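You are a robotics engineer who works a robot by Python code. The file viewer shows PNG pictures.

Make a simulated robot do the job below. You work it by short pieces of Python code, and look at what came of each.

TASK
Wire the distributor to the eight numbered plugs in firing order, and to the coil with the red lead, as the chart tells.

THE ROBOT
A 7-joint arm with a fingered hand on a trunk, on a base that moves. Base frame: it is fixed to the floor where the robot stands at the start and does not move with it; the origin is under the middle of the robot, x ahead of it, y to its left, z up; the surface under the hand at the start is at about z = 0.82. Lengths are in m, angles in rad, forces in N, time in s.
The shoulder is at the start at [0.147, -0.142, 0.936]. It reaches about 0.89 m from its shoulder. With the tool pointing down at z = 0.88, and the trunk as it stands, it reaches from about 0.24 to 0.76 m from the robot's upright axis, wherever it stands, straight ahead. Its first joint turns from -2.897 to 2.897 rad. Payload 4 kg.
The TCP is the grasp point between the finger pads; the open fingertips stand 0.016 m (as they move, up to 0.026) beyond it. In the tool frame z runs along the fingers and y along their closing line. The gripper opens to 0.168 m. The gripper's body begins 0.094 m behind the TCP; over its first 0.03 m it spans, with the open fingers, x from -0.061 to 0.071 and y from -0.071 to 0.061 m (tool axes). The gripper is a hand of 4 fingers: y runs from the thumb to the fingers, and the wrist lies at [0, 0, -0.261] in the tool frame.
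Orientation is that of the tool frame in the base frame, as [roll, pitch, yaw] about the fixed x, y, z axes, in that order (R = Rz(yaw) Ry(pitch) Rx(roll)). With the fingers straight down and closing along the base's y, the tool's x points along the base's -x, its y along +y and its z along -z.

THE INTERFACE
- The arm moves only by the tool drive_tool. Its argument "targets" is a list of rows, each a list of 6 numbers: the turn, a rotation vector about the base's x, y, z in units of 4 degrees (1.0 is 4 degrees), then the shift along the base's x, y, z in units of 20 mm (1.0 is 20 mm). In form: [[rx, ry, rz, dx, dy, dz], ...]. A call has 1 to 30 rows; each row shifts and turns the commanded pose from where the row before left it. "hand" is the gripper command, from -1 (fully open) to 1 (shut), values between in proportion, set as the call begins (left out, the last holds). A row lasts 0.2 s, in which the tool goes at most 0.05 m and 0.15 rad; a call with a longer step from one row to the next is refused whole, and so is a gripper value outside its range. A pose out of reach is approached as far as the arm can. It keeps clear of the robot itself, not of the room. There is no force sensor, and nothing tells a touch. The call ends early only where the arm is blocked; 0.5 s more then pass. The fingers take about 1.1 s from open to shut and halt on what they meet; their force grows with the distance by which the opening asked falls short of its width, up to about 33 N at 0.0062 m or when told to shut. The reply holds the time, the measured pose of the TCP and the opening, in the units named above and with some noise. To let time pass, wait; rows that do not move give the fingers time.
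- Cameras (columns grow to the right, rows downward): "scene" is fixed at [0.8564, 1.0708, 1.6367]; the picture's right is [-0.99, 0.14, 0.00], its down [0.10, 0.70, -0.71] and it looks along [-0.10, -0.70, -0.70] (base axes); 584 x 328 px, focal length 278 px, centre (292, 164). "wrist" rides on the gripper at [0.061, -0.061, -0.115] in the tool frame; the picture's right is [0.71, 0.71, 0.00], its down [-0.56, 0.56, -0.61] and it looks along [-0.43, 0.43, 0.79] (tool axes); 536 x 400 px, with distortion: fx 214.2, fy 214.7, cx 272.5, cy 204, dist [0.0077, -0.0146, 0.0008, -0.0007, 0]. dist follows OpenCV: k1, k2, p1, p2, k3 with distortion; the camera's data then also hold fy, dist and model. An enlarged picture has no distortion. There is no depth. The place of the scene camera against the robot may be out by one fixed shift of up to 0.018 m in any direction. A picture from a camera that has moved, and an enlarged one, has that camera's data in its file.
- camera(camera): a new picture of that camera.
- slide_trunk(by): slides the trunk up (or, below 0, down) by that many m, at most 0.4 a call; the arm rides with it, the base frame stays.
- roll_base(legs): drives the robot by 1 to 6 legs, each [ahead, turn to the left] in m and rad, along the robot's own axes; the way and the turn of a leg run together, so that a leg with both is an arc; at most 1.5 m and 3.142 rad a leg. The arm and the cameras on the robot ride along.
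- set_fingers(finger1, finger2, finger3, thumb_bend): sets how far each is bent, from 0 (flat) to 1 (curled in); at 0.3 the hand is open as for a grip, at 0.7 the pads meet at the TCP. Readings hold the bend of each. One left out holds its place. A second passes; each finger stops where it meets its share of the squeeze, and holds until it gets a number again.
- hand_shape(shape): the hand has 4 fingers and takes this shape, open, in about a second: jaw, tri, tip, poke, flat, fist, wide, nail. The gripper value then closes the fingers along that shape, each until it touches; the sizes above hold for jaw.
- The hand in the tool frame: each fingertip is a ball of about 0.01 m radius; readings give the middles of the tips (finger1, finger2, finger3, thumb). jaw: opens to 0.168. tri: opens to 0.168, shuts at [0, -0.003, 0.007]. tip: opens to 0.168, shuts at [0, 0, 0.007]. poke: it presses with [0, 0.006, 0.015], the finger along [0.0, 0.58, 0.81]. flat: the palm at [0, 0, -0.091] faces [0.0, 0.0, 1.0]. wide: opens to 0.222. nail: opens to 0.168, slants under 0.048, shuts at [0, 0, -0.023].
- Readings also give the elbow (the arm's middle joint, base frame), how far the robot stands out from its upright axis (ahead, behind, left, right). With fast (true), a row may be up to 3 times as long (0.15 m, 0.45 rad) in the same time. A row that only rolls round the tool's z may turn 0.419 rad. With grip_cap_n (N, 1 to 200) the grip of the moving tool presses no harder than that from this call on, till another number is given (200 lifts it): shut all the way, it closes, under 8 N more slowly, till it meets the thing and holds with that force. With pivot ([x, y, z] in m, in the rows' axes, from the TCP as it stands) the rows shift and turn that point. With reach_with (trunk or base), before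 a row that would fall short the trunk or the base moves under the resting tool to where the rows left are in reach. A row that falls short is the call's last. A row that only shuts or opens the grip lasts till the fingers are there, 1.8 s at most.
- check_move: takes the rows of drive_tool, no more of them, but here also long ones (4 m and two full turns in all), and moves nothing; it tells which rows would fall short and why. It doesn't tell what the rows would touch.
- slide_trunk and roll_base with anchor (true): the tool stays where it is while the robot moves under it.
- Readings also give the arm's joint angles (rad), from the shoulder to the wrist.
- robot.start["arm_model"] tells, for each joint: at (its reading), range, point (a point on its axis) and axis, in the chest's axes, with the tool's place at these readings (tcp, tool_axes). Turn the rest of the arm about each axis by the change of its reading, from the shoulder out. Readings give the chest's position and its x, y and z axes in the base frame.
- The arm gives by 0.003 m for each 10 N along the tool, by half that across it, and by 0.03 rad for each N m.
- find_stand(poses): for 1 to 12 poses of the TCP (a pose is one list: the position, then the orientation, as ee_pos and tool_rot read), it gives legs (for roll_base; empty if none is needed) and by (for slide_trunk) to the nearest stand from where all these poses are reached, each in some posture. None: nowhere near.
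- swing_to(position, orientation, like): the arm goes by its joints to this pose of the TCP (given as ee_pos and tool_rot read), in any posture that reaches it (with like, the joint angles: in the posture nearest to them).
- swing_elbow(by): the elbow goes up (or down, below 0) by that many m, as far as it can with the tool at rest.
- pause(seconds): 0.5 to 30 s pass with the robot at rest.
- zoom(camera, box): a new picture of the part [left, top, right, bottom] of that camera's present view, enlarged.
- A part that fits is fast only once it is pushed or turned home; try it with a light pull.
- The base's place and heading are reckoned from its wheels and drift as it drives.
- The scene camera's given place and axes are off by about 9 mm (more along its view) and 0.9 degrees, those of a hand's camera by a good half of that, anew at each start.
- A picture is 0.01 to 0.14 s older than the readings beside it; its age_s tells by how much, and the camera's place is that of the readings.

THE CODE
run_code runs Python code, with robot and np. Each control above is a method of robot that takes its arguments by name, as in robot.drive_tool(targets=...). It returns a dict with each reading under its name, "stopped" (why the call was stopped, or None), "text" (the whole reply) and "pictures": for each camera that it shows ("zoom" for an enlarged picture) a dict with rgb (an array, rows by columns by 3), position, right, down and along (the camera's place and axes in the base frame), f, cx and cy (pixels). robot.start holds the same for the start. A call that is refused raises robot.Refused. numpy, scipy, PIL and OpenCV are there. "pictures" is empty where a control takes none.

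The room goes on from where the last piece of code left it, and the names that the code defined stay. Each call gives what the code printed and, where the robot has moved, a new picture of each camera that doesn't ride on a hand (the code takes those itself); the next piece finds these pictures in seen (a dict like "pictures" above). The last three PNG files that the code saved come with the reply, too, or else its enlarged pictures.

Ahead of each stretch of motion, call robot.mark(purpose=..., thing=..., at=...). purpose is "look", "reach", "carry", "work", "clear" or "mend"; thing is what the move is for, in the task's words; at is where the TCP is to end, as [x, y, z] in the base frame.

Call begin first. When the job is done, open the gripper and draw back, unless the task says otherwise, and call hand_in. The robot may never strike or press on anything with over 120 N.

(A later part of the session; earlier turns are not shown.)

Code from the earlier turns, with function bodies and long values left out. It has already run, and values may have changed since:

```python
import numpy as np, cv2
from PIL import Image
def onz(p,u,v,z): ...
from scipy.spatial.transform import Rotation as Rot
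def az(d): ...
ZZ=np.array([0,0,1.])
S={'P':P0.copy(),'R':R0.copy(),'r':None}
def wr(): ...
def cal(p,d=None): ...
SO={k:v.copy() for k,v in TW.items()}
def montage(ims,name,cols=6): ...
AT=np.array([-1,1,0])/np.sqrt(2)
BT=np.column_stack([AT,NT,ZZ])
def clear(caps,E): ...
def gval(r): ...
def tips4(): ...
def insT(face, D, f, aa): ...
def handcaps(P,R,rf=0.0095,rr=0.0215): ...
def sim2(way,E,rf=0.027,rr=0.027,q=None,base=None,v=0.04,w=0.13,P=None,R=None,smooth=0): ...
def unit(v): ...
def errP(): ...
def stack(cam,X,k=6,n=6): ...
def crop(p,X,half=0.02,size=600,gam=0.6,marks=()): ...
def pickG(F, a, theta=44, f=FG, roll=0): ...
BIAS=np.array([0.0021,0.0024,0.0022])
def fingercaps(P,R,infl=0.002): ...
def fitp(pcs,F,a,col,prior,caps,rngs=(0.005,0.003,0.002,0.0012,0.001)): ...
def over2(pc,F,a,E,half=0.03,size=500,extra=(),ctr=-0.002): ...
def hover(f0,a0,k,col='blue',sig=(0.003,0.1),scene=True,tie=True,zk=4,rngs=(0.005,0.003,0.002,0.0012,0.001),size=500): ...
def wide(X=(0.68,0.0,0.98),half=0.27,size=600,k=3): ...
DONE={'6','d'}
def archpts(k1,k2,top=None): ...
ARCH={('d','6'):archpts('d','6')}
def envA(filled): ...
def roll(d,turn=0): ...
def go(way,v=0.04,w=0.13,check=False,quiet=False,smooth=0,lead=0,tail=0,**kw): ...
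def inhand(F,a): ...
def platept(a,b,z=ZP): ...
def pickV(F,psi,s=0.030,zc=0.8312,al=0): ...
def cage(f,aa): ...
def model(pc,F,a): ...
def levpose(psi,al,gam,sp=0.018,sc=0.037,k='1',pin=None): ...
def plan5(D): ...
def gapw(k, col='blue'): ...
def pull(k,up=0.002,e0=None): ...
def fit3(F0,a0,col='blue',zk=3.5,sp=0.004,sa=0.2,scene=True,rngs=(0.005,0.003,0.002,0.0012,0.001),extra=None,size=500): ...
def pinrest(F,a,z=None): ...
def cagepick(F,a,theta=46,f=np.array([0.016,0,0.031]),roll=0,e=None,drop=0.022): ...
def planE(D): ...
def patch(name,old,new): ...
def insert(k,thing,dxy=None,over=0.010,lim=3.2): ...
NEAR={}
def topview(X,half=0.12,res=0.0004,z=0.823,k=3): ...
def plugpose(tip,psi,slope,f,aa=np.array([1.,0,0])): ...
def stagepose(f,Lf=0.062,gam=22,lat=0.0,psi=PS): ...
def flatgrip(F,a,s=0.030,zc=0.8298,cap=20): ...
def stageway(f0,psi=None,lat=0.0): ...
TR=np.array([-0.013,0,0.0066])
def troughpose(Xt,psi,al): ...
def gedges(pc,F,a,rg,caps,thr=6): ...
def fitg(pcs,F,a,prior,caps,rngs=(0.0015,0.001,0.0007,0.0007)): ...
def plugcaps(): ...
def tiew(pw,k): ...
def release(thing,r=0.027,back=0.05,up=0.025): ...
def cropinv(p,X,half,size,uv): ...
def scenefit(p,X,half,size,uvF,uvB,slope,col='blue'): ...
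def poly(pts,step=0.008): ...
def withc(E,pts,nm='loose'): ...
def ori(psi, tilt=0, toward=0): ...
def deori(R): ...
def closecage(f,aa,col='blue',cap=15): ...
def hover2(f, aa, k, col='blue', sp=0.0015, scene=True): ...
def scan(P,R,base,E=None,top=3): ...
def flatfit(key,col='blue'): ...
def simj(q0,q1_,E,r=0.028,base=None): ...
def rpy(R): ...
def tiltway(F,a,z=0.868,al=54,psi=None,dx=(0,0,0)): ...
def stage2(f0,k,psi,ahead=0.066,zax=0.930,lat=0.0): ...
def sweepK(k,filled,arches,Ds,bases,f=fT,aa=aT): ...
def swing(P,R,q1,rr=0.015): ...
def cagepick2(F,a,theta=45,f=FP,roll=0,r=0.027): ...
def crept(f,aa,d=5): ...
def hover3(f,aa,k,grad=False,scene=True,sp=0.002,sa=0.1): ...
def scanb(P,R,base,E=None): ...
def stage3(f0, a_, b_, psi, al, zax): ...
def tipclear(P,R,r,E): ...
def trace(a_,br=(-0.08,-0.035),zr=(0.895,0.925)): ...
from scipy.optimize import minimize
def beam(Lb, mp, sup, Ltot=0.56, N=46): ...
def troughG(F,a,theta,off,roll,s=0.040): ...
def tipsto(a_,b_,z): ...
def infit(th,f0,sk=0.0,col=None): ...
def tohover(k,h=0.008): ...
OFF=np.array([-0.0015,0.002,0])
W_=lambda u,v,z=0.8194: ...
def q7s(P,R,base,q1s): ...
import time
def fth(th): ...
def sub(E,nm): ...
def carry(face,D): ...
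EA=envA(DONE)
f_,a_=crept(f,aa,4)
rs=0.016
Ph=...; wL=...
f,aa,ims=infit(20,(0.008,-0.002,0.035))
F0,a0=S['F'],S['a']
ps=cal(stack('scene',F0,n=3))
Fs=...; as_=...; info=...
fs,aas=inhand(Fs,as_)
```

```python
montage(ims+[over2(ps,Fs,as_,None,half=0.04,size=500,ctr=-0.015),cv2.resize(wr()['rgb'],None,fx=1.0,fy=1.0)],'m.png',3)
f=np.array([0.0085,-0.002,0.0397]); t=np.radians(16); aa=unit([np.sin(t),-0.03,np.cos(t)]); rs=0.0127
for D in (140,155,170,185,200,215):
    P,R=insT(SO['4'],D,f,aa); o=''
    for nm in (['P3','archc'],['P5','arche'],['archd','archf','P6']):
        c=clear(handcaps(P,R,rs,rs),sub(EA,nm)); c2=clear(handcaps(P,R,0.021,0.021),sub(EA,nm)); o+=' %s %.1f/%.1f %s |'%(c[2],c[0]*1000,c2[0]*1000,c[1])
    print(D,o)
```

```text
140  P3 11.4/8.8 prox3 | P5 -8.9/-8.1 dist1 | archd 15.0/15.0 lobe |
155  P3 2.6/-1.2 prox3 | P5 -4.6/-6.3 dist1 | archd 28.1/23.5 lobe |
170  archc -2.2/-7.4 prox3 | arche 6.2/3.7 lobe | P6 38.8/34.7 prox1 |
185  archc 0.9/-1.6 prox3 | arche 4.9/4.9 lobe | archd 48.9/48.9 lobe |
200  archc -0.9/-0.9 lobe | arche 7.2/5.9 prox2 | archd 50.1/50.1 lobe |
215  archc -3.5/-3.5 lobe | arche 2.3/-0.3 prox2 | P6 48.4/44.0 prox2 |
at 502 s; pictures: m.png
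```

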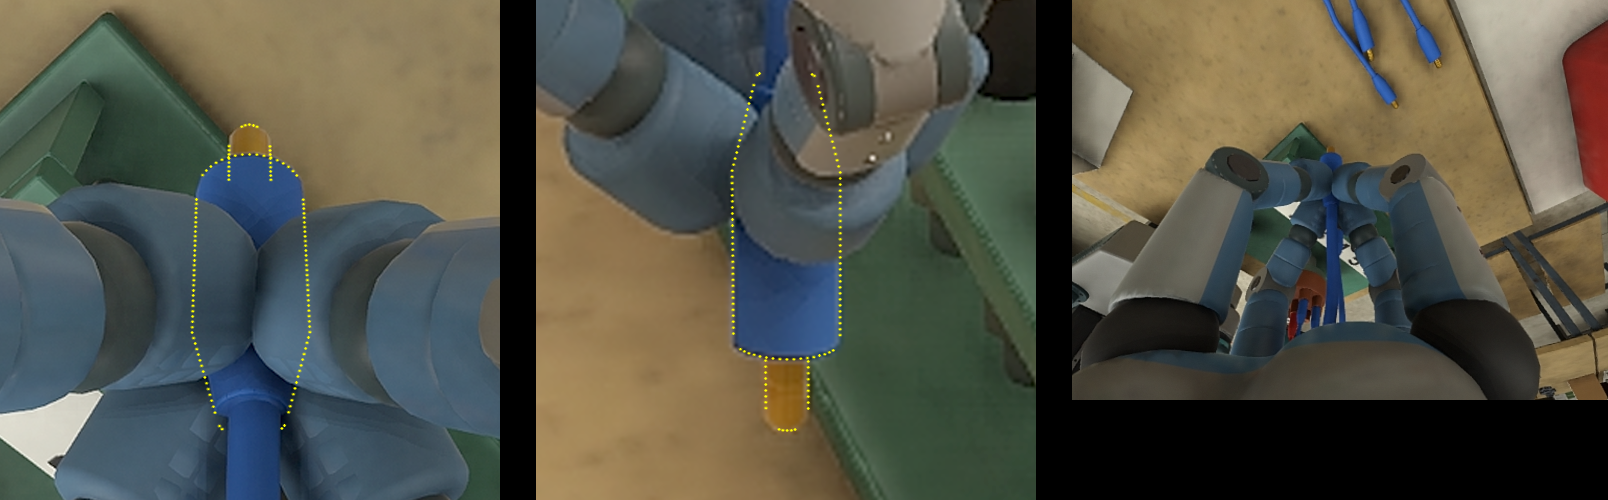

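```python
D=190; OFF[:]=[-0.001,0.001,0]
Ph,Rh=insT(SO['4']+[0,0,0.0235],D,f,aa); Ph=Ph+OFF-errP()*0.5; print(deori(Rh),Ph)
w4=[(np.array([0.842,0.075,1.06]),ori(35,6,200),0.035),(np.array([0.822,-0.004,1.025]),ori(D+182,14,D),0.03),(Ph-0.018*az(D)+[0,0,0.008],Rh,0.018),(Ph,Rh,0.01)]
qq=sim2(w4,EA,rs,rs,smooth=1); sim2([(Ph-[0,0,0.0235],Rh,0.012)],EA,rs,rs,q=qq,P=Ph,R=Rh); go(w4,smooth=1,check=True)
```

```text
(np.float64(3.8), np.float64(16.1), np.float64(190.0)) [ 0.7616 -0.0156  0.993 ]
rows 10 unreached 0 margin 0.50 skel 0.32 arm (0.035, 'link1', 'Pcoil') hand (-0.0006, 'prox3', 'archc', array([ 0.769, -0.014,  0.996])) q [ 0.07 -0.12  0.27  1.79  0.15  1.35  2.2 ]
rows 1 unreached 0 margin 0.69 skel 0.335 arm (0.038, 'link1', 'Pb') hand (0.0003, 'prox3', 'archc', array([ 0.762, -0.016,  0.981])) q [ 0.07 -0.11  0.31  1.83  0.12  1.28  2.22]
13 every row is in reach
fingertips at the last pose, as now bent (base frame): [[0.766, -0.023, 0.989], [0.751, -0.025, 0.992], [0.748, -0.007, 0.992], [0.767, -0.006, 0.987]]
at 502 s; pictures: scene
```

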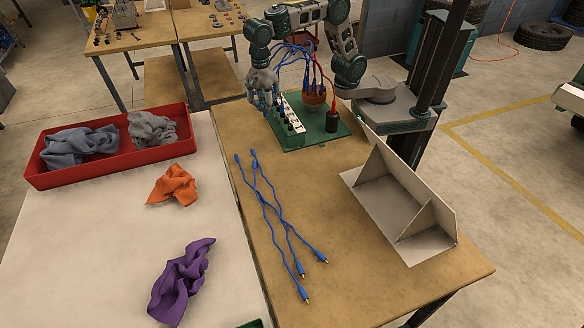

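```python
w4[-1]=(Ph+[0,0,0.003],Rh,0.01)
robot.mark(purpose='carry',thing='lead from tower b to plug 4',at=list(map(float,Ph)))
go(w4,smooth=1); time.sleep(0.2); print(tips4())
f,aa,ims=hover(f,aa,'4',col='blue'); cage(f,aa); montage(ims+[wide(X=(0.70,-0.03,1.06),half=0.18,size=600,k=4)],'m.png',3)
```

```text
t 505.3 pos [ 0.7591 -0.0156  0.9973] err mm [-2.5  0.   1.3] deg [-0.24  0.03  0.02] q [ 0.06 -0.12  0.26  1.79  0.17  1.36  2.19] base [ 0.232  -0.0008  0.005   1.1056] bend [0.7, 0.69, 0.68, 0.66]
r [10.4 11.1 14.5 14.3] z [4.4 4.9 4.9 3.6] lat [-0.2  0.6  0.1  0.5] zW [0.9912 0.9949 0.9951 0.9906]
wrist hole off [-1.9  0. ] sc 65; scene hole off [ 0.1 -0.1] sc 62; 
face [10.1 -2.9 39.9] skew -2.5 theta 16.7 [(30, 0.1), (54, 0.21)] r [10.4 11.1 14.5 14.3] z [4.4 4.9 4.9 3.6] lat 
tip-hole [-0.1  2.7 11.8] lean [0.6 0.7]
front s 34.7 off -9.3 lat 8.5; rear s 39.0 off 8.1 lat 9.2;
at 505 s; pictures: scene, m.png
```

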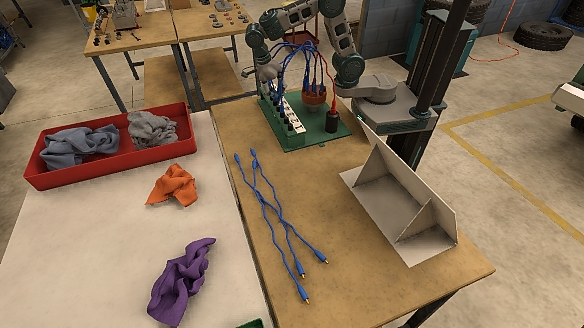

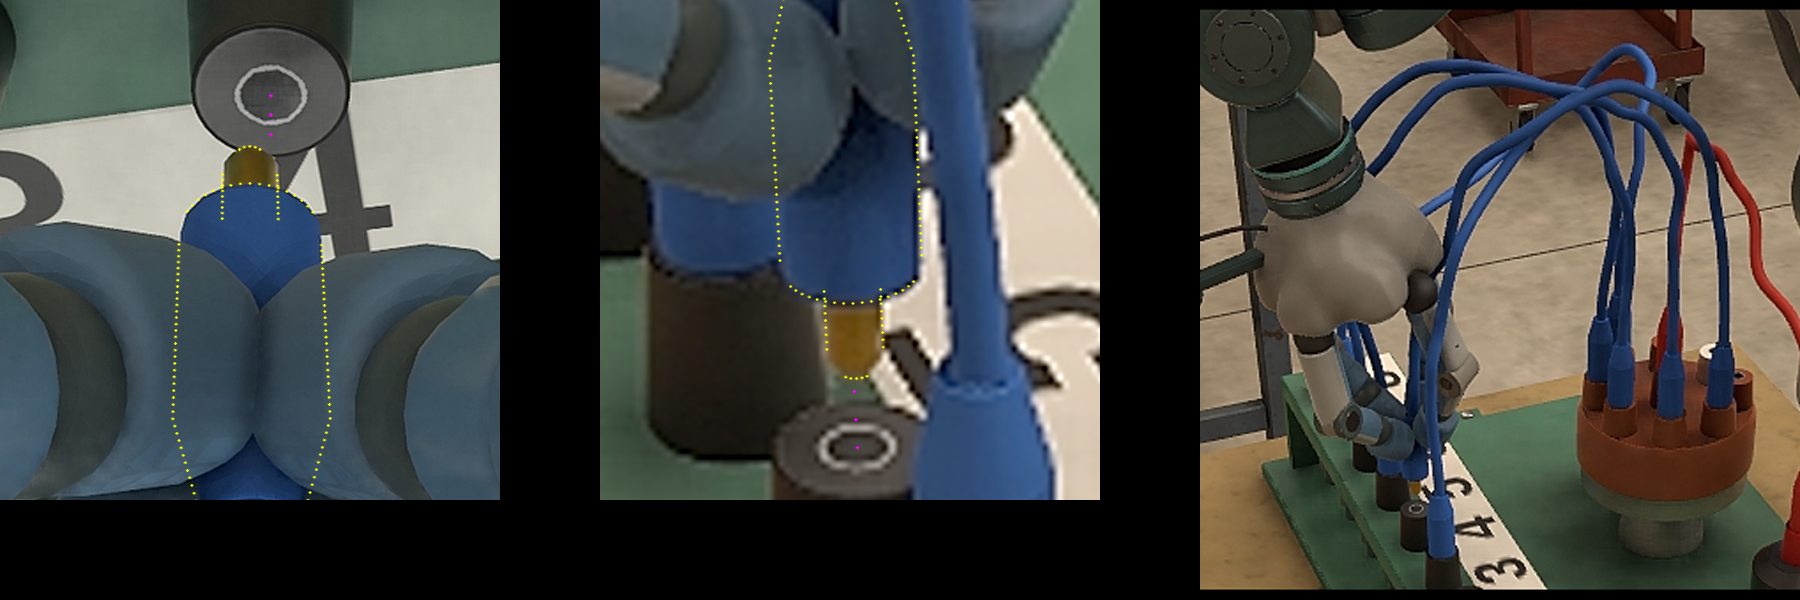

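```python
BIAS[:]=errP(); insert('4','lead from tower b onto plug 4')
```

```text
entered, extra give mm 0.3 r [11.8 12.9 14.5 14.3] z [4.6 4.8 4.9 3.6] lat 
pressed, give mm 8.5 xy [-1.7  2.1] r [ 9.6 11.4 14.5 12.5] z [3.8 4.9 4.9 4.2] lat
at 508 s; pictures: scene, m.png
```

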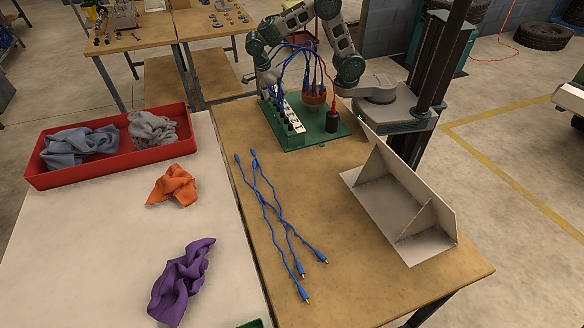

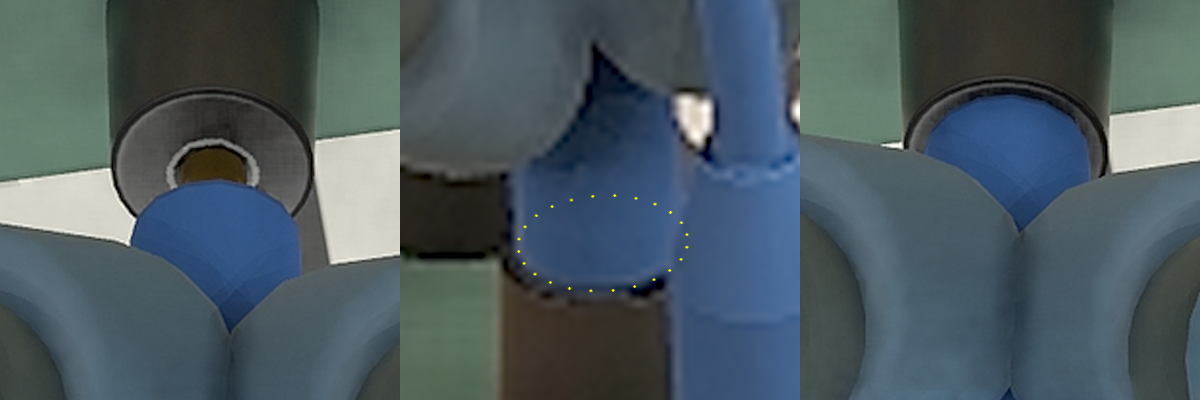

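```python
pull('4'); time.sleep(0.2); DONE.add('4')
ims=[gapw('4')]+[flatfit(k) for k in 'EFG']
montage(ims,'m.png',4)
Xl=np.array([0.85,0.42,0.825]); pL=stack('scene',Xl,k=2,n=2); Image.fromarray(crop(pL,Xl,half=0.3,size=1000,gam=0.8)).save('a.png')
```

```text
pull, err z mm 0.2 r [ 9.6 11.4 14.5 14.6] z [3.8 4.9 4.9 3.9] lat 
E [0.9    0.1501 0.8277] heading 284.6 [(110, 0.26)]
F [0.8944 0.2223 0.8277] heading 267.5 [(107, 0.19)]
G [0.9692 0.1716 0.8277] heading 283.8 [(110, 0.23)]
at 509 s; pictures: scene, m.png, a.png
```

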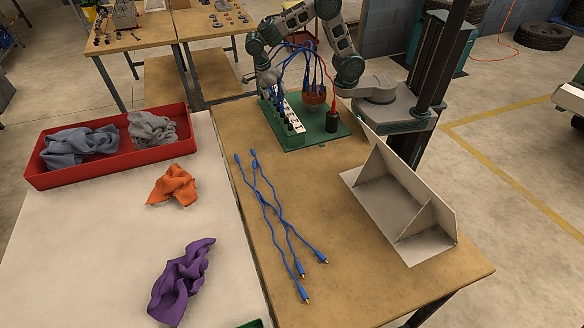

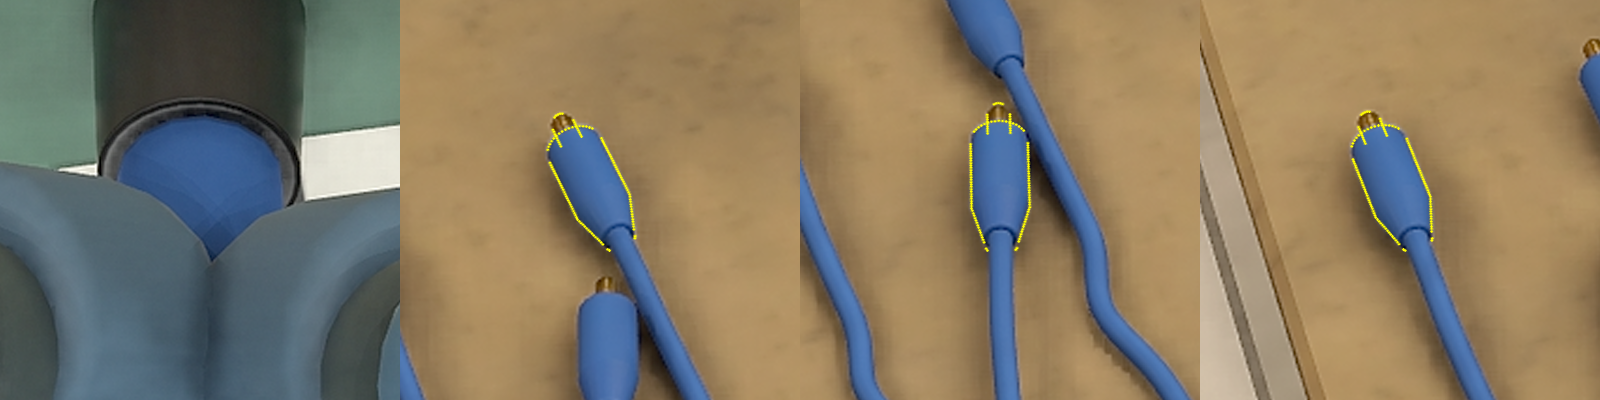

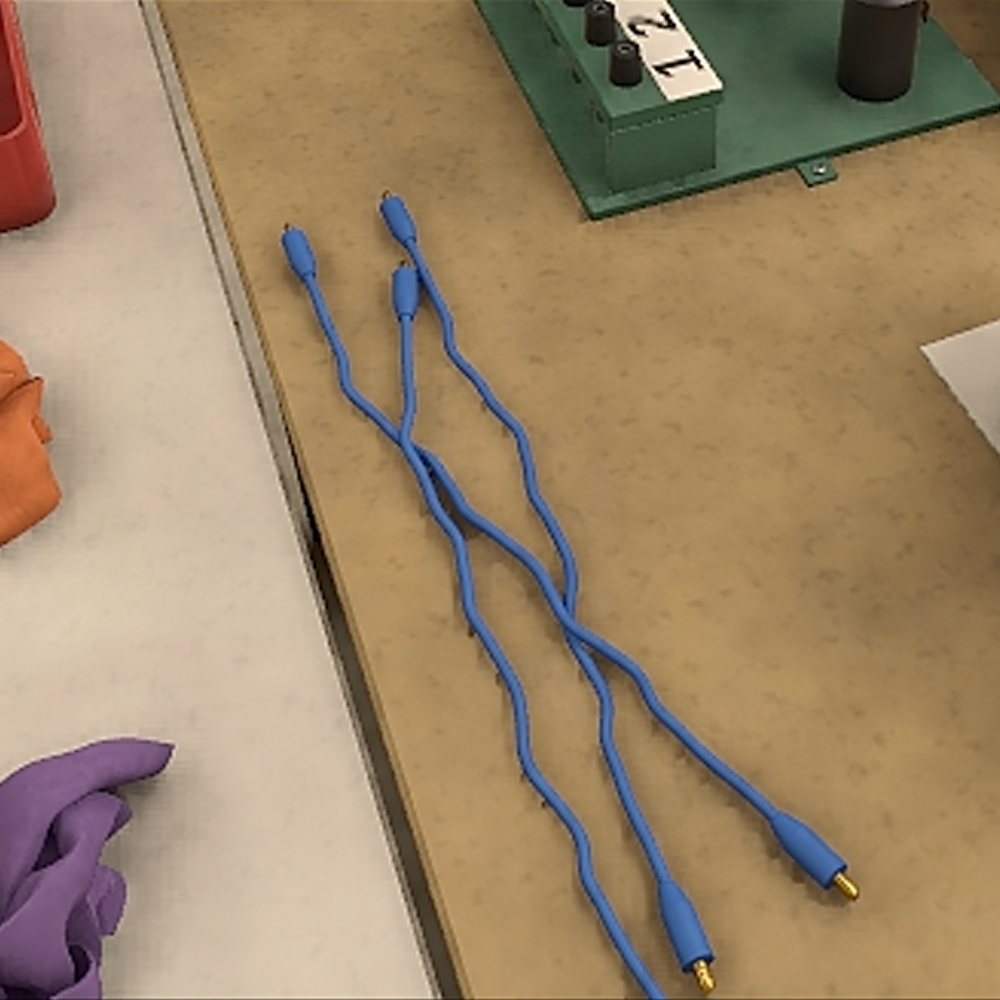

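```python
pcL=cal(pL); WL=lambda u,v,z=0.823: onz(pcL,*cropinv(pL,Xl,0.3,1000,(u,v)),z)
LE=np.array([WL(*u) for u in [(410,243),(440,300),(452,352),(490,400),(522,435),(532,490),(570,565),(570,625),(605,695),(610,750),(665,882)]])
LG=np.array([WL(*u) for u in [(310,278),(340,350),(348,392),(405,443),(435,465),(470,515),(530,562),(572,627),(635,672),(660,715),(777,820)]])
LF=np.array([WL(*u) for u in [(405,317),(410,400),(405,443),(435,500),(460,540),(470,610),(515,690),(525,765),(578,830),(588,885),(655,998)]])
for L in (LE,LG,LF): print(np.round(L[:,:2],3).tolist(), np.linalg.norm(np.diff(L,axis=0),axis=1).sum())
```

```text
[[0.89, 0.185], [0.873, 0.244], [0.869, 0.293], [0.848, 0.338], [0.831, 0.37], [0.83, 0.414], [0.814, 0.472], [0.82, 0.513], [0.806, 0.561], [0.809, 0.594], [0.792, 0.671]] 0.5035138721667234
[[0.959, 0.208], [0.941, 0.279], [0.937, 0.316], [0.904, 0.364], [0.887, 0.385], [0.869, 0.427], [0.837, 0.466], [0.819, 0.515], [0.788, 0.549], [0.779, 0.578], [0.729, 0.648]] 0.5057690884945002
[[0.897, 0.256], [0.899, 0.33], [0.904, 0.364], [0.889, 0.412], [0.876, 0.444], [0.875, 0.494], [0.855, 0.55], [0.854, 0.596], [0.831, 0.637], [0.83, 0.667], [0.806, 0.728]] 0.4908686727369721
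at 509 s; pictures: none, as the robot has not moved
```

```python
def beam2(Lb,mp,sup,sfloor,Ltot=0.596,N=50):
    sN=np.r_[0,np.linspace(0.043,Ltot-0.043,N),Ltot]; dl=np.diff(sN); n=len(dl)
    m=np.zeros(n+1); m[1:-1]+=np.r_[dl[1:-1]/2,0]+np.r_[0,dl[1:-1]/2]; m[0]+=mp*0.6; m[1]+=mp*0.4; m[-1]+=mp*0.6; m[-2]+=mp*0.4
    K=Lb**3/dl[1]; lo=np.where(sN>=sfloor,0.0,-1.0); lo[-1]=0.005
    def E(x):
        z=x[0]-np.r_[0,np.cumsum(dl*np.sin(x[1:]))]; d=np.diff(x[1:]); kk=np.full(n-1,K); kk[0]=kk[-1]=2*K
        v=np.minimum(z-lo,0); e=0.5*(kk*d*d).sum()+m@z+0.5*300*(v*v).sum(); gz=m+300*v
        for s,zz in sup:
            i=np.searchsorted(sN,s)-1; t=(s-sN[i])/dl[i]; w=min(z[i]*(1-t)+z[i+1]*t-zz,0); e+=0.5*1000*w*w; gz=gz.copy(); gz[i]+=1000*w*(1-t); gz[i+1]+=1000*w*t
        g=np.zeros(n+1); g[0]=gz.sum(); c=np.cumsum(gz[::-1])[::-1][1:]; g[1:]=-c*dl*np.cos(x[1:]); g[2:]+=kk*d; g[1:-1]-=kk*d
        return e*100,g*100
    r=minimize(E,np.r_[0.1,np.full(n,0.15)],jac=True,method='L-BFGS-B',options=dict(maxiter=6000,maxfun=8000,ftol=1e-15,gtol=1e-9)); x=r.x
    return sN,x[0]-np.r_[0,np.cumsum(dl*np.sin(x[1:]))],np.degrees(x[1:])
for Lb in (0.10,0.12,0.14,0.16):
  for mp in (0.08,0.16,0.3):
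    s,z,sl=beam2(Lb,mp,[(0.043+0.072,0)],0.043+0.075); o='Lb %.2f mp %.2f | edge72: slope %.0f cone %.0f'%(Lb,mp,sl[0],z[1]*1000)
    for ov in (0.03,0.068):
        s,z,sl=beam2(Lb,mp,[(0.043+ov,0.110)],0.2); o+=' | tower %.0f: %.0f cone %.0f'%(ov*1000,sl[0],(z[1]-0.11)*1000)
    print(o)
```

```text
Lb 0.10 mp 0.08 | edge72: slope -37 cone -35 | tower 30: 9 cone 5 | tower 68: -2 cone 7
Lb 0.10 mp 0.16 | edge72: slope -55 cone -51 | tower 30: 11 cone 8 | tower 68: 8 cone 13
Lb 0.10 mp 0.30 | edge72: slope -70 cone -61 | tower 30: -25 cone -9 | tower 68: -61 cone -48
Lb 0.12 mp 0.08 | edge72: slope -24 cone -24 | tower 30: 9 cone 5 | tower 68: 14 cone 21
Lb 0.12 mp 0.16 | edge72: slope -41 cone -40 | tower 30: 21 cone 12 | tower 68: 9 cone 13
Lb 0.12 mp 0.30 | edge72: slope -59 cone -54 | tower 30: -6 cone -1 | tower 68: -45 cone -37
Lb 0.14 mp 0.08 | edge72: slope -16 cone -16 | tower 30: 9 cone 5 | tower 68: 21 cone 27
Lb 0.14 mp 0.16 | edge72: slope -29 cone -29 | tower 30: 25 cone 13 | tower 68: 9 cone 13
Lb 0.14 mp 0.30 | edge72: slope -47 cone -46 | tower 30: 6 cone 4 | tower 68: -30 cone -24
Lb 0.16 mp 0.08 | edge72: slope -11 cone -11 | tower 30: 9 cone 5 | tower 68: 23 cone 28
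Lb 0.16 mp 0.16 | edge72: slope -21 cone -22 | tower 30: 26 cone 13 | tower 68: 9 cone 13
Lb 0.16 mp 0.30 | edge72: slope -37 cone -38 | tower 30: 13 cone 7 | tower 68: -16 cone -12
at 509 s; pictures: none, as the robot has not moved
```

```python
Lb,mp=0.155,0.225
s,z,sl=beam2(Lb,mp,[(0.115,0)],0.118); print('edge',sl[0],z[1])
for ov in (0.03,0.068,0.09):
    s,z,sl=beam2(Lb,mp,[(0.043+ov,0.110)],0.2); print('tower',ov,round(sl[0]),round(z[1]-0.11,3),'touchdown',s[np.argmax((z<0.001)&(s>0.2))])
for w in (0.03,0.05,0.075):
  for ov in (0.03,0.04,0.05,0.06):
    s,z,sl=beam2(Lb,mp,[(0.043+ov,0.0846),(0.043+ov+w/2,0.0846),(0.043+ov+w,0.0846)],0.2)
    zi=lambda x:np.interp(x,s,z)-0.0846
    print('w',w,'ov',ov,'slope %.0f cone dz %.0f | gaps at edges %.1f %.1f %.1f'%(sl[0],(z[1]-0.0846)*1000,zi(0.043+ov)*1000,zi(0.043+ov+w/2)*1000,zi(0.043+ov+w)*1000),'touchdown %.2f'%s[np.argmax((z<0.001)&(s>0.2))])
```

```text
edge -31.238120437781163 -0.0316709545481222
tower 0.03 20 0.01 touchdown 0.386469387755102
tower 0.068 9 0.023 touchdown 0.0
tower 0.09 9 0.015 touchdown 0.0
w 0.03 ov 0.03 slope -6 cone dz -2 | gaps at edges 0.3 0.4 -0.5 touchdown 0.43
w 0.03 ov 0.04 slope -10 cone dz -5 | gaps at edges -0.1 0.3 -0.5 touchdown 0.44
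w 0.03 ov 0.05 slope -13 cone dz -8 | gaps at edges -0.2 0.3 -0.4 touchdown 0.44
w 0.03 ov 0.06 slope -16 cone dz -12 | gaps at edges -0.3 0.4 -0.3 touchdown 0.45
w 0.05 ov 0.03 slope -10 cone dz -4 | gaps at edges -0.1 1.1 -0.4 touchdown 0.44
w 0.05 ov 0.04 slope -13 cone dz -7 | gaps at edges -0.2 1.2 -0.4 touchdown 0.45
w 0.05 ov 0.05 slope -16 cone dz -11 | gaps at edges -0.3 1.3 -0.3 touchdown 0.46
w 0.05 ov 0.06 slope -19 cone dz -15 | gaps at edges -0.3 1.4 -0.3 touchdown 0.46
w 0.075 ov 0.03 slope -12 cone dz -6 | gaps at edges -0.2 2.5 -0.4 touchdown 0.45
w 0.075 ov 0.04 slope -15 cone dz -9 | gaps at edges -0.3 2.7 -0.3 touchdown 0.46
w 0.075 ov 0.05 slope -19 cone dz -13 | gaps at edges -0.3 2.9 -0.3 touchdown 0.47
w 0.075 ov 0.06 slope -22 cone dz -19 | gaps at edges -0.3 3.1 -0.3 touchdown 0.47
at 509 s; pictures: none, as the robot has not moved
```

```python
P0=S['P']; h=unit(S['R'][:,2]*[1,1,0])
way=[(P0+[0,0,0.012]-0.005*h,S['R'],0.008),(P0+[0,0,0.022]-0.03*h,S['R'],0.014),(P0+[0,0,0.03]-0.065*h,ori(4,10,190),0.022),(np.array([0.875,0.07,0.99]),ori(350,0,0),0.035)]
sim2(way,EA,0.022,0.022,smooth=1)
robot.mark(purpose='clear',thing='lead on plug 4',at=[0.875,0.07,0.99])
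go(way,lead=2,hand=gval(0.023),smooth=1); time.sleep(0.6)
Xa=np.array([0.66,-0.04,1.06]); p=stack('scene',Xa,k=3.5,n=3)
ARCH[('b','4')]=archpts('b','4')
im=crop(p,Xa,half=0.19,size=900,gam=0.8,marks=np.concatenate([ARCH[('b','4')][::2]]))
montage([im,crop(p,Xa,half=0.19,size=800,gam=0.8,marks=ARCH[('c','3')][::2])],'m.png',2)
```

```text
rows 5 unreached 0 margin 0.35 skel 0.306 arm (0.026, 'link1', 'Pcoil') hand (-0.0033, 'prox3', 'archc', array([ 0.772, -0.015,  0.98 ])) q [-0.12  0.01  0.44  1.52 -0.    1.18  2.65]
t 512.4 pos [0.8726 0.0705 0.9931] err mm [-2.4  0.5  3.1] deg [-0.16 -0.07 -0.12] q [-0.14  0.02  0.42  1.54  0.01  1.18  2.65] base [ 0.2305 -0.0016  0.0051  1.1045] bend [0.64, 0.64, 0.63, 0.64]
at 512 s; pictures: scene, m.png
```

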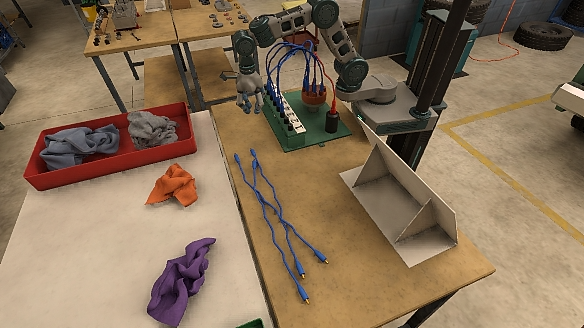

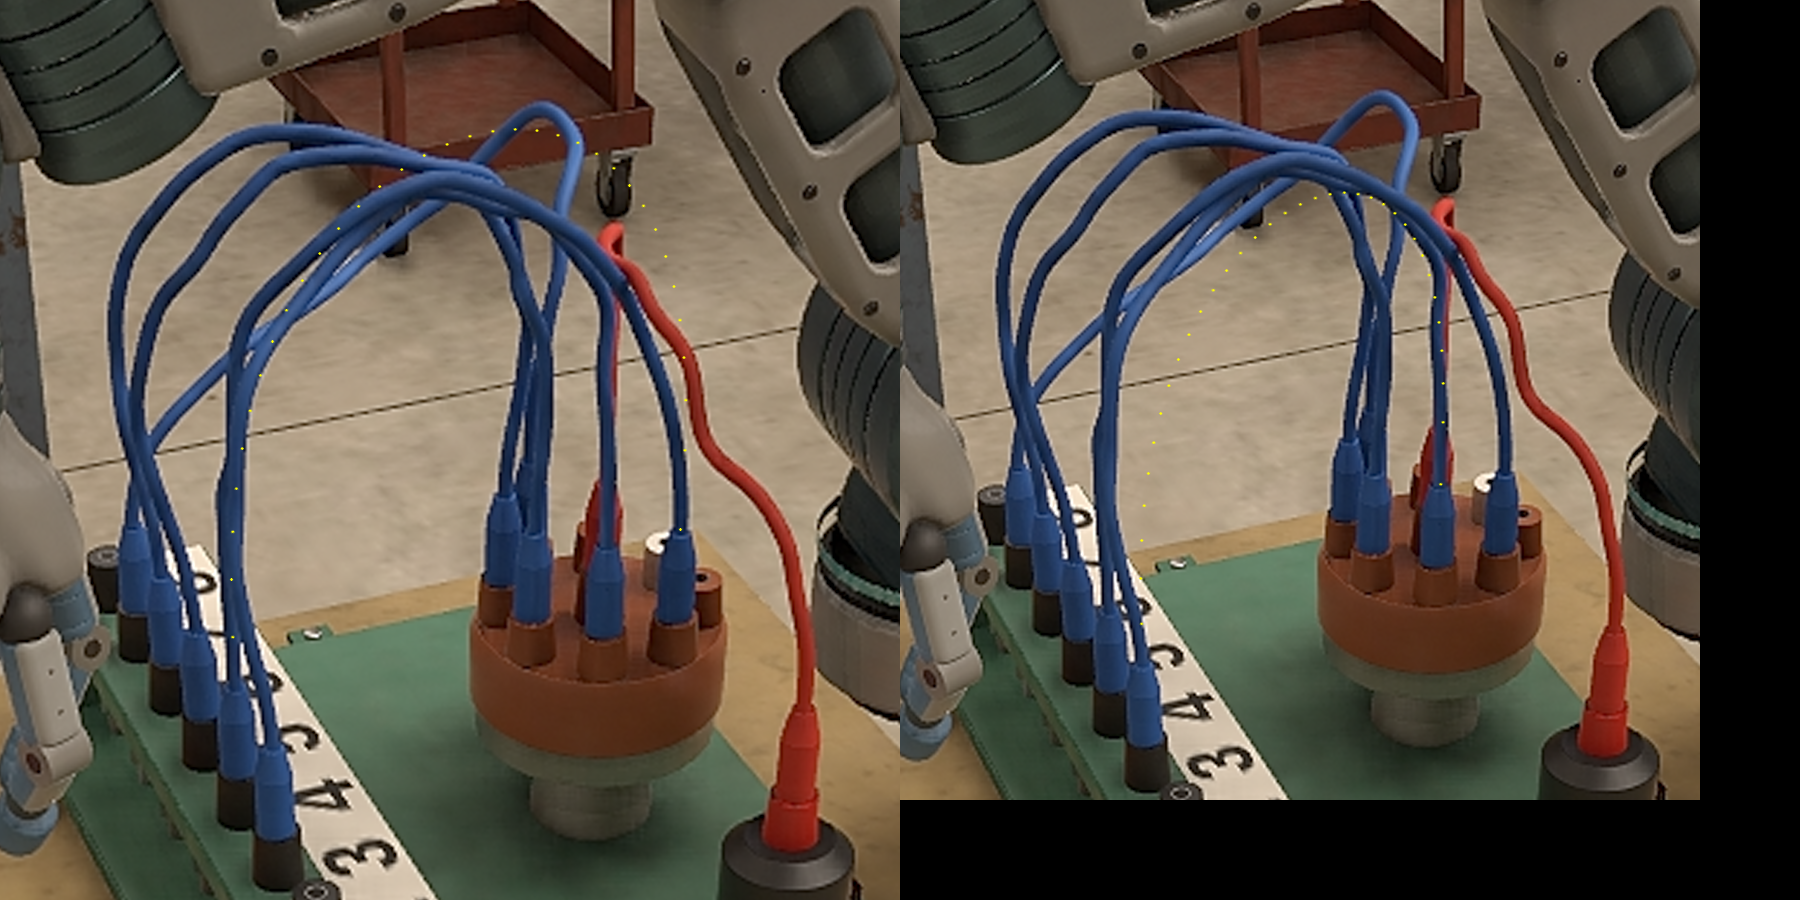

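```python
pca=cal(p)
def onplane(pc,u,v,A,B,sh=0.0):
    n=np.cross(unit((B-A)*[1,1,0]),ZZ); X0=onz(pc,u,v,1.0); o=pc['position']; d=X0-o; return o+d*((A+sh*n-o)@n)/(d@n)
uvs=[(680,535),(680,460),(655,350),(620,280),(560,220),(490,178),(440,170),(390,185),(330,228),(260,295),(235,345),(235,500),(235,680)]
b4=np.array([onplane(pca,*cropinv(p,Xa,0.19,900,u),SO['b'],SO['4'],-0.02*np.sin(np.pi*i/12)) for i,u in enumerate(uvs)]); print(np.round(b4,3).tolist())
uvs=[(605,550),(607,400),(605,290),(560,225),(490,195),(440,188),(385,210),(320,275),(255,370),(225,490),(245,620),(270,745)]
c3=np.array([onplane(pca,*cropinv(p,Xa,0.19,900,u),SO['c'],SO['3'],0.022*np.sin(np.pi*i/11)) for i,u in enumerate(uvs)]); print(np.round(c3,3).tolist())
ARCH[('b','4')]=poly(b4,0.006); ARCH[('c','3')]=poly(c3,0.006); EA=envA(DONE)
print(DONE)
EY=withc(envA(DONE|{'2','g'}),archpts('g','2',top=0.2),'archY')
f0=np.array([0.031,0,0.0102])
def stage4(f0,b_in,psi,ov,al,zc):
    # cable enters over the plate's north edge at b_in, heading psi; cone end 'ov' beyond the west edge, at height zc
    Xi=platept(-0.035,b_in); w=(b_in+0.058)/np.sin(np.radians(282-psi)); cone=Xi+az(psi)*(w+ov); cone[2]=zc
    R=pickV(np.zeros(3),psi,al=al)[1]; a=R@AT; F=cone+0.043*a; return F-R@(BT@f0),R,F,cone,w
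for b_in in (-0.028,-0.018):
  for al in (0,10):
    P,R,F,cone,w=stage4(f0,b_in,245,0.06,al,0.905); print(b_in,al,P,'w %.3f'%w,clear(handcaps(P,R,0.027,0.027),EA),clear(handcaps(P,R,0.027,0.027),EY))
  a=az(245)*np.cos(np.radians(20))-ZZ*np.sin(np.radians(20)); cone[2]=0.891; F=cone+0.043*a
  for ro in (-20,-10,0,10):
    P,R=pickG(F,a,46,f=fth(46),roll=ro); print('   cage',ro,deori(R),clear(handcaps(P,R,0.026,0.026),EY))
print(scanb(*stage4(f0,-0.022,245,0.06,5,0.905)[:2],S['base']))
print(scanb(*pickG(F,a,46,f=fth(46),roll=0),S['base']))
P,R=pickV(NEAR['E'][0],284.6,zc=0.8288); print(scanb(P,R,S['base'])); print(q7s(P,R,S['base'],[-1,-0.6,-0.2]))
```

```text
[[0.551, -0.063, 0.997], [0.555, -0.057, 1.037], [0.572, -0.048, 1.092], [0.59, -0.04, 1.128], [0.618, -0.03, 1.159], [0.648, -0.021, 1.182], [0.669, -0.016, 1.188], [0.689, -0.012, 1.186], [0.713, -0.008, 1.173], [0.741, -0.005, 1.15], [0.752, -0.007, 1.13], [0.755, -0.011, 1.062], [0.759, -0.016, 0.975]]
[[0.587, -0.055, 0.998], [0.588, -0.061, 1.065], [0.59, -0.067, 1.111], [0.611, -0.061, 1.143], [0.643, -0.047, 1.164], [0.665, -0.037, 1.172], [0.689, -0.024, 1.171], [0.717, -0.006, 1.155], [0.747, 0.013, 1.129], [0.762, 0.027, 1.087], [0.757, 0.031, 1.031], [0.75, 0.034, 0.973]]
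{'d', '3', 'c', 'b', '5', '4', 'f', '7', 'coil', 'e', '6', 'C'}
-0.028 0 [0.6415 0.0496 0.9152] w 0.050 (-0.00010089200600701606, 'tip3', 'plate') (-0.00010089200600701606, 'tip3', 'plate')
-0.028 10 [0.6423 0.0513 0.9171] w 0.050 (-0.0013296867224172112, 'tip3', 'plate') (-0.0013296867224172112, 'tip3', 'plate')
   cage -20 (np.float64(255.9), np.float64(29.2), np.float64(214.7)) (-0.01092254855166976, 'j7', 'archY')
   cage -10 (np.float64(250.4), np.float64(25.4), np.float64(228.1)) (-0.006962824461253453, 'dist3', 'plate')
   cage 0 (np.float64(245.0), np.float64(24.0), np.float64(245.0)) (-0.0095110369556801, 'dist3', 'plate')
   cage 10 (np.float64(239.6), np.float64(25.4), np.float64(261.9)) (-0.007911482295286336, 'dist3', 'plate')
-0.018 0 [0.6442 0.0366 0.9152] w 0.066 (-0.00019323726332744554, 'tip3', 'plate') (-0.00019323726332744554, 'tip3', 'plate')
-0.018 10 [0.645  0.0383 0.9171] w 0.066 (-0.0017533257842853537, 'tip3', 'plate') (-0.0017533257842853537, 'tip3', 'plate')
   cage -20 (np.float64(255.9), np.float64(29.2), np.float64(214.7)) (-0.023799117106871756, 'j7', 'archY')
   cage -10 (np.float64(250.4), np.float64(25.4), np.float64(228.1)) (-0.007888437963850515, 'dist3', 'plate')
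   cage 0 (np.float64(245.0), np.float64(24.0), np.float64(245.0)) (-0.00824373149029077, 'dist3', 'plate')
   cage 10 (np.float64(239.6), np.float64(25.4), np.float64(261.9)) (-0.006758909051093807, 'dist3', 'plate')
-1.8:m0.34 sk274 c19 | -1.4:m0.56 sk239 c19 | -1.0:m0.28 sk220 c19 | -0.6:m0.05 sk242 c18 | 0.2:m0.03 sk295 c17 | 0.6:m0.24 sk295 c18 | 1.0:m0.52 sk295 c18 | 1.4:m0.35 sk295 c18 | 1.8:m0.03 sk295 c17
-1.8:m0.60 sk194 c80 | -1.4:m0.67 sk212 c77 | -1.0:m0.37 sk220 c75 | -0.6:m0.17 sk233 c38 | -0.2:m0.14 sk244 c21 | 0.2:m0.27 sk253 c35 | 0.6:m0.53 sk255 c41 | 1.0:m0.57 sk251 c69 | 1.4:m0.10 sk189 c65
-1.0:m0.94 sk186 c86 | -0.6:m1.10 sk224 c38 | -0.2:m1.13 sk272 c21 | 0.2:m1.05 sk313 c15 | 0.6:m0.68 sk319 c-19
-1.0: m0.94 q7 -2.53 | -0.6: m1.10 q7 -2.43 | -0.2: m1.13 q7 -2.29
at 512 s; pictures: none, as the robot has not moved
```

```python
def beam3(sup,Lb=0.155,mp=0.225,sfloor=0.25,Ltot=0.596,N=50):
    sN=np.r_[0,np.linspace(0.043,Ltot-0.043,N),Ltot]; dl=np.diff(sN); n=len(dl)
    m=np.zeros(n+1); m[1:-1]+=np.r_[dl[1:-1]/2,0]+np.r_[0,dl[1:-1]/2]; m[0]+=mp*0.6; m[1]+=mp*0.4; m[-1]+=mp*0.6; m[-2]+=mp*0.4
    K=Lb**3/dl[1]; lo=np.where(sN>=sfloor,0.0,-1.0); lo[-1]=0.005
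    def E(x):
        z=x[0]*0.1-np.r_[0,np.cumsum(dl*np.sin(x[1:]))]; d=np.diff(x[1:]); kk=np.full(n-1,K); kk[0]=kk[-1]=2*K
        v=np.minimum(z-lo,0); e=0.5*(kk*d*d).sum()+m@z+0.5*300*(v*v).sum(); gz=m+300*v
        for s,zz in sup:
            i=np.searchsorted(sN,s)-1; t=(s-sN[i])/dl[i]; w=min(z[i]*(1-t)+z[i+1]*t-zz,0); e+=0.5*1000*w*w; gz=gz.copy(); gz[i]+=1000*w*(1-t); gz[i+1]+=1000*w*t
        g=np.zeros(n+1); g[0]=gz.sum()*0.1; c=np.cumsum(gz[::-1])[::-1][1:]; g[1:]=-c*dl*np.cos(x[1:]); g[2:]+=kk*d; g[1:-1]-=kk*d
        return e*100,g*100
    sm=sN[:-1]+dl/2; s0,z0=sup[-1]; ini=np.where((sm>s0)&(sm<s0+0.3),np.arcsin(z0/0.3),0)
    r=minimize(E,np.r_[z0*10,ini],jac=True,method='BFGS',options=dict(maxiter=3000,gtol=1e-7)); x=r.x
    return sN,x[0]*0.1-np.r_[0,np.cumsum(dl*np.sin(x[1:]))],np.degrees(x[1:])
EYs=(lambda E:(E[0][np.linalg.norm(E[0]-[0.68,0.08,1.0],axis=1)<0.27],[n for n,k in zip(E[1],np.linalg.norm(E[0]-[0.68,0.08,1.0],axis=1)<0.27) if k]))(EY)
def bestcage(F,a,E,r=0.025,ths=(44,50,56),rolls=(0,12,24,36),sks=(-7,0,7)):
    o=[]; n_=unit(-ZZ-a*(-ZZ@a))
    for th in ths:
        for ro in rolls:
            for sk in sks:
                a2=Rot.from_rotvec(n_*np.radians(sk)).apply(a); P,R=pickG(F-0.03*a+0.03*a2,a2,th,f=fth(th),roll=ro); c=clear(handcaps(P,R,r,r),E); o.append((round(c[0]*1000,1),th,ro,sk,c[1],c[2]))
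    return sorted(o,reverse=True)
for psi in (232,245):
  for ov in (0.05,0.06,0.07,0.08,0.09):
    s,z,sl=beam3([(0.043+ov,0.110)]); t=np.radians(sl[0]); a=az(psi)*np.cos(t)+ZZ*np.sin(t); cone=SO['1']+az(psi)*ov*0.98; cone[2]=0.8227+z[1]
    o=bestcage(cone+0.043*a,a,EYs,sks=(0,)); print(psi,'tower',ov,'slope %.0f z %.3f'%(sl[0],cone[2]),o[0],[x for x in o if x[1]<=50 and x[2]<=24][0])
  for ov in (0.04,0.055,0.07):
    b_in=-0.025; w=(b_in+0.058)/np.sin(np.radians(282-psi))
    s,z,sl=beam3([(0.043+ov,0.0846),(0.043+ov+w,0.0846)]); t=np.radians(sl[0]); a=az(psi)*np.cos(t)+ZZ*np.sin(t); cone=platept(-0.035,b_in)+az(psi)*(w+ov*0.97); cone[2]=0.8227+z[1]
    o=bestcage(cone+0.043*a,a,EYs,sks=(0,)); print(psi,'plate',ov,'slope %.0f z %.3f'%(sl[0],cone[2]),o[0],[x for x in o if x[1]<=50 and x[2]<=24][0])
```

```text
232 tower 0.05 slope 6 z 0.941 (-2.4, 56, 36, 0, 'tip3', 'P2') (-5.9, 50, 24, 0, 'tip3', 'P2')
232 tower 0.06 slope -1 z 0.936 (-1.5, 56, 36, 0, 'dist3', 'P2') (-7.5, 50, 24, 0, 'dist3', 'P2')
232 tower 0.07 slope -8 z 0.930 (-3.0, 56, 36, 0, 'tip2', 'plate') (-9.0, 50, 0, 0, 'prox3', 'P2')
232 tower 0.08 slope -15 z 0.921 (-6.0, 56, 24, 0, 'tip2', 'plate') (-9.5, 50, 24, 0, 'prox3', 'P2')
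232 tower 0.09 slope -22 z 0.911 (-3.9, 56, 24, 0, 'tip2', 'plate') (-5.2, 50, 24, 0, 'tip2', 'plate')
232 plate 0.04 slope -12 z 0.901 (-0.5, 56, 36, 0, 'tip3', 'plate') (-6.0, 44, 0, 0, 'dist3', 'plate')
232 plate 0.055 slope -17 z 0.895 (7.3, 56, 36, 0, 'prox1', 'coil') (1.1, 50, 24, 0, 'dist3', 'plate')
232 plate 0.07 slope -22 z 0.887 (2.6, 44, 36, 0, 'prox1', 'coil') (1.3, 50, 12, 0, 'dist3', 'plate')
245 tower 0.05 slope 6 z 0.941 (-9.6, 50, 12, 0, 'tip3', 'P2') (-9.6, 50, 12, 0, 'tip3', 'P2')
245 tower 0.06 slope -1 z 0.936 (-9.1, 50, 36, 0, 'dist3', 'P2') (-9.8, 50, 24, 0, 'dist3', 'P2')
245 tower 0.07 slope -8 z 0.930 (-8.5, 56, 12, 0, 'dist3', 'P2') (-8.7, 50, 12, 0, 'dist3', 'P2')
245 tower 0.08 slope -15 z 0.921 (-9.0, 56, 36, 0, 'tip2', 'plate') (-9.9, 44, 12, 0, 'prox3', 'P2')
245 tower 0.09 slope -22 z 0.911 (-8.0, 50, 24, 0, 'dist2', 'plate') (-8.0, 50, 24, 0, 'dist2', 'plate')
245 plate 0.04 slope -13 z 0.900 (-6.9, 50, 12, 0, 'tip3', 'plate') (-6.9, 50, 12, 0, 'tip3', 'plate')
245 plate 0.055 slope -18 z 0.894 (-2.6, 56, 36, 0, 'tip3', 'plate') (-6.5, 50, 12, 0, 'dist3', 'plate')
245 plate 0.07 slope -24 z 0.885 (0.2, 56, 24, 0, 'dist3', 'plate') (-2.4, 50, 24, 0, 'dist3', 'plate')
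at 512 s; pictures: none, as the robot has not moved
```

```python
OFF[:]=[-0.0018,0.0003,0]
s,z,sl=beam3([(0.014,0.0846+0.0059)]); print('slope',sl[0],'cone z',0.8227+z[1],'touchdown',s[np.argmax((z<0.001)&(s>0.25))])
def edgeplug(b_,psi,up,sc=0.014,lift=0.0):
    t=np.radians(up); a=az(psi)*np.cos(t)+ZZ*np.sin(t); n=unit(ZZ-a*a[2]); X=platept(-0.035,b_)+n*0.0085+ZZ*lift; return X+sc*a,a
edge=np.array([platept(a_,b_,z_) for a_ in np.arange(-0.035,0.0,0.002) for b_ in np.arange(-0.058,0.0241,0.002) for z_ in (0.904,)]+[platept(-0.035,b_,z_) for b_ in np.arange(-0.058,0.0241,0.002) for z_ in np.arange(0.88,0.904,0.002)])
EYe=withc(EYs,edge,'edge'); EAe=withc(EA,edge,'edge')
for psi in (250,258,266):
  for sc in (0.011,0.015):
    F,a=edgeplug(-0.03,psi,22,sc); R=pickV(np.zeros(3),psi,al=22)[1]; P=F-R@(BT@f0)
    print(psi,sc,'flat shut %.1f open %.1f'%(clear(handcaps(P,R,0.021,0.016),EYe)[0]*1000,clear(handcaps(P,R,0.03,0.03),EYe)[0]*1000),end=' | ')
    for th,ro in ((46,0),(52,0),(52,10),(52,-10)):
        P,R=pickG(F,a,th,f=fth(th),roll=ro); c=clear(handcaps(P,R,0.028,0.028),EYe); c2=clear(handcaps(P,R,0.016,0.016),EYe); print(th,ro,'%.1f/%.1f'%(c[0]*1000,c2[0]*1000),c[1],end=' | ')
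    print()
  for th in (46,52):
    P,R=pickG(F,a,th,f=fth(th)); print('   ',th,deori(R),scanb(P,R,S['base'])); print('       ',q7s(P,R,S['base'],[-1.4,-1,-0.6,-0.2]))
```

```text
slope 33.84114255276329 cone z 0.8966955319914451 touchdown 0.27197959183673465
250 0.011 flat shut -2.4 open -0.4 | 46 0 3.2/4.7 tip3 | 52 0 4.9/4.9 tip3 | 52 10 5.4/6.2 tip3 | 52 -10 4.9/2.2 tip3 | 
250 0.015 flat shut -1.1 open -2.7 | 46 0 0.1/1.6 tip3 | 52 0 1.7/2.7 tip3 | 52 10 2.2/3.0 tip3 | 52 -10 1.7/2.5 tip3 | 
    46 (np.float64(250.0), np.float64(66.0), np.float64(250.0)) 
        
    52 (np.float64(250.0), np.float64(60.0), np.float64(250.0)) 
        
258 0.011 flat shut -1.6 open 1.1 | 46 0 7.9/7.2 tip3 | 52 0 9.8/6.1 tip3 | 52 10 10.5/8.6 tip3 | 52 -10 7.4/3.3 tipt | 
258 0.015 flat shut -1.1 open -0.2 | 46 0 4.5/4.8 tip3 | 52 0 6.4/5.9 tip3 | 52 10 7.1/6.5 tip3 | 52 -10 6.0/3.4 tip3 | 
    46 (np.float64(258.0), np.float64(66.0), np.float64(258.0)) 
        
    52 (np.float64(258.0), np.float64(60.0), np.float64(258.0)) 
        
266 0.011 flat shut -0.5 open 1.1 | 46 0 12.2/8.6 tip3 | 52 0 11.6/7.4 tipt | 52 10 13.2/9.8 tip1 | 52 -10 7.6/4.7 tipt | 
266 0.015 flat shut -0.7 open 2.6 | 46 0 8.7/7.7 tip3 | 52 0 10.6/6.9 tip3 | 52 10 11.7/9.0 tip3 | 52 -10 8.9/4.2 tipt | 
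    46 (np.float64(266.0), np.float64(66.0), np.float64(266.0)) 
        
    52 (np.float64(266.0), np.float64(60.0), np.float64(266.0))
at 512 s; pictures: none, as the robot has not moved
```

```python
print(TR)
def stage5(f0,psi,ov,al,lat=0.0,sink=0.0,ro=0):
    # cable on tower 1's top, cone end 'ov' beyond the tower's axis; hand pitched back by al
    cone=SO['1']+az(psi)*ov+az(psi+90)*lat+ZZ*(0.0035+ov*np.sin(np.radians(al))*0.9-sink)
    R=pickV(np.zeros(3),psi,al=al)[1]; a=R@AT; R=Rot.from_rotvec(a*np.radians(ro)).as_matrix()@R; F=cone+0.043*a; return F-R@(BT@f0),R,F,a
hard=sub(EYs,['P2','t2','t1','plate','P3']); soft=sub(EYs,['archY','archC','archb','archc'])
for psi in (205,215,225):
  for ov in (0.026,0.036):
    o=''
    for al,ro in ((0,0),(18,0),(18,12)):
        P,R,F,a=stage5(f0,psi,ov,al,lat=-0.003,sink=0.009,ro=ro); c=clear(handcaps(P,R,0.026,0.026),hard); c2=clear(handcaps(P,R,0.026,0.026),soft); o+=' | al%d ro%d %.1f %s/%s %.0f %s/%s'%(al,ro,c[0]*1000,c[1],c[2],c2[0]*1000,c2[1],c2[2])
    print(psi,ov,o)
```

```text
[-0.013   0.      0.0066]
205 0.026  | al0 ro0 0.2 dist3/P2 5 lobe/archY | al18 ro0 2.6 tip3/t1 9 lobe/archY | al18 ro12 2.3 tip3/t1 23 dist3/archY
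205 0.036  | al0 ro0 -4.9 prox3/P2 -0 prox3/archY | al18 ro0 0.4 dist3/P2 10 dist3/archY | al18 ro12 8.9 dist3/P2 17 dist3/archY
215 0.026  | al0 ro0 2.7 tip3/t1 6 lobe/archY | al18 ro0 2.4 tip3/t1 2 lobe/archY | al18 ro12 2.2 tip3/t1 26 dist3/archY
215 0.036  | al0 ro0 -2.5 dist3/P2 2 lobe/archY | al18 ro0 1.9 dist3/P2 6 lobe/archY | al18 ro12 7.5 tip3/P2 19 dist3/archY
225 0.026  | al0 ro0 2.6 tip3/t1 6 body/archY | al18 ro0 2.3 tip3/t1 -3 lobe/archY | al18 ro12 2.0 tip3/t1 19 proxt/archY
225 0.036  | al0 ro0 -1.8 dist3/P2 1 lobe/archY | al18 ro0 1.7 tip3/P2 -2 lobe/archY | al18 ro12 5.2 tip3/P2 21 dist3/archY
at 512 s; pictures: none, as the robot has not moved
```

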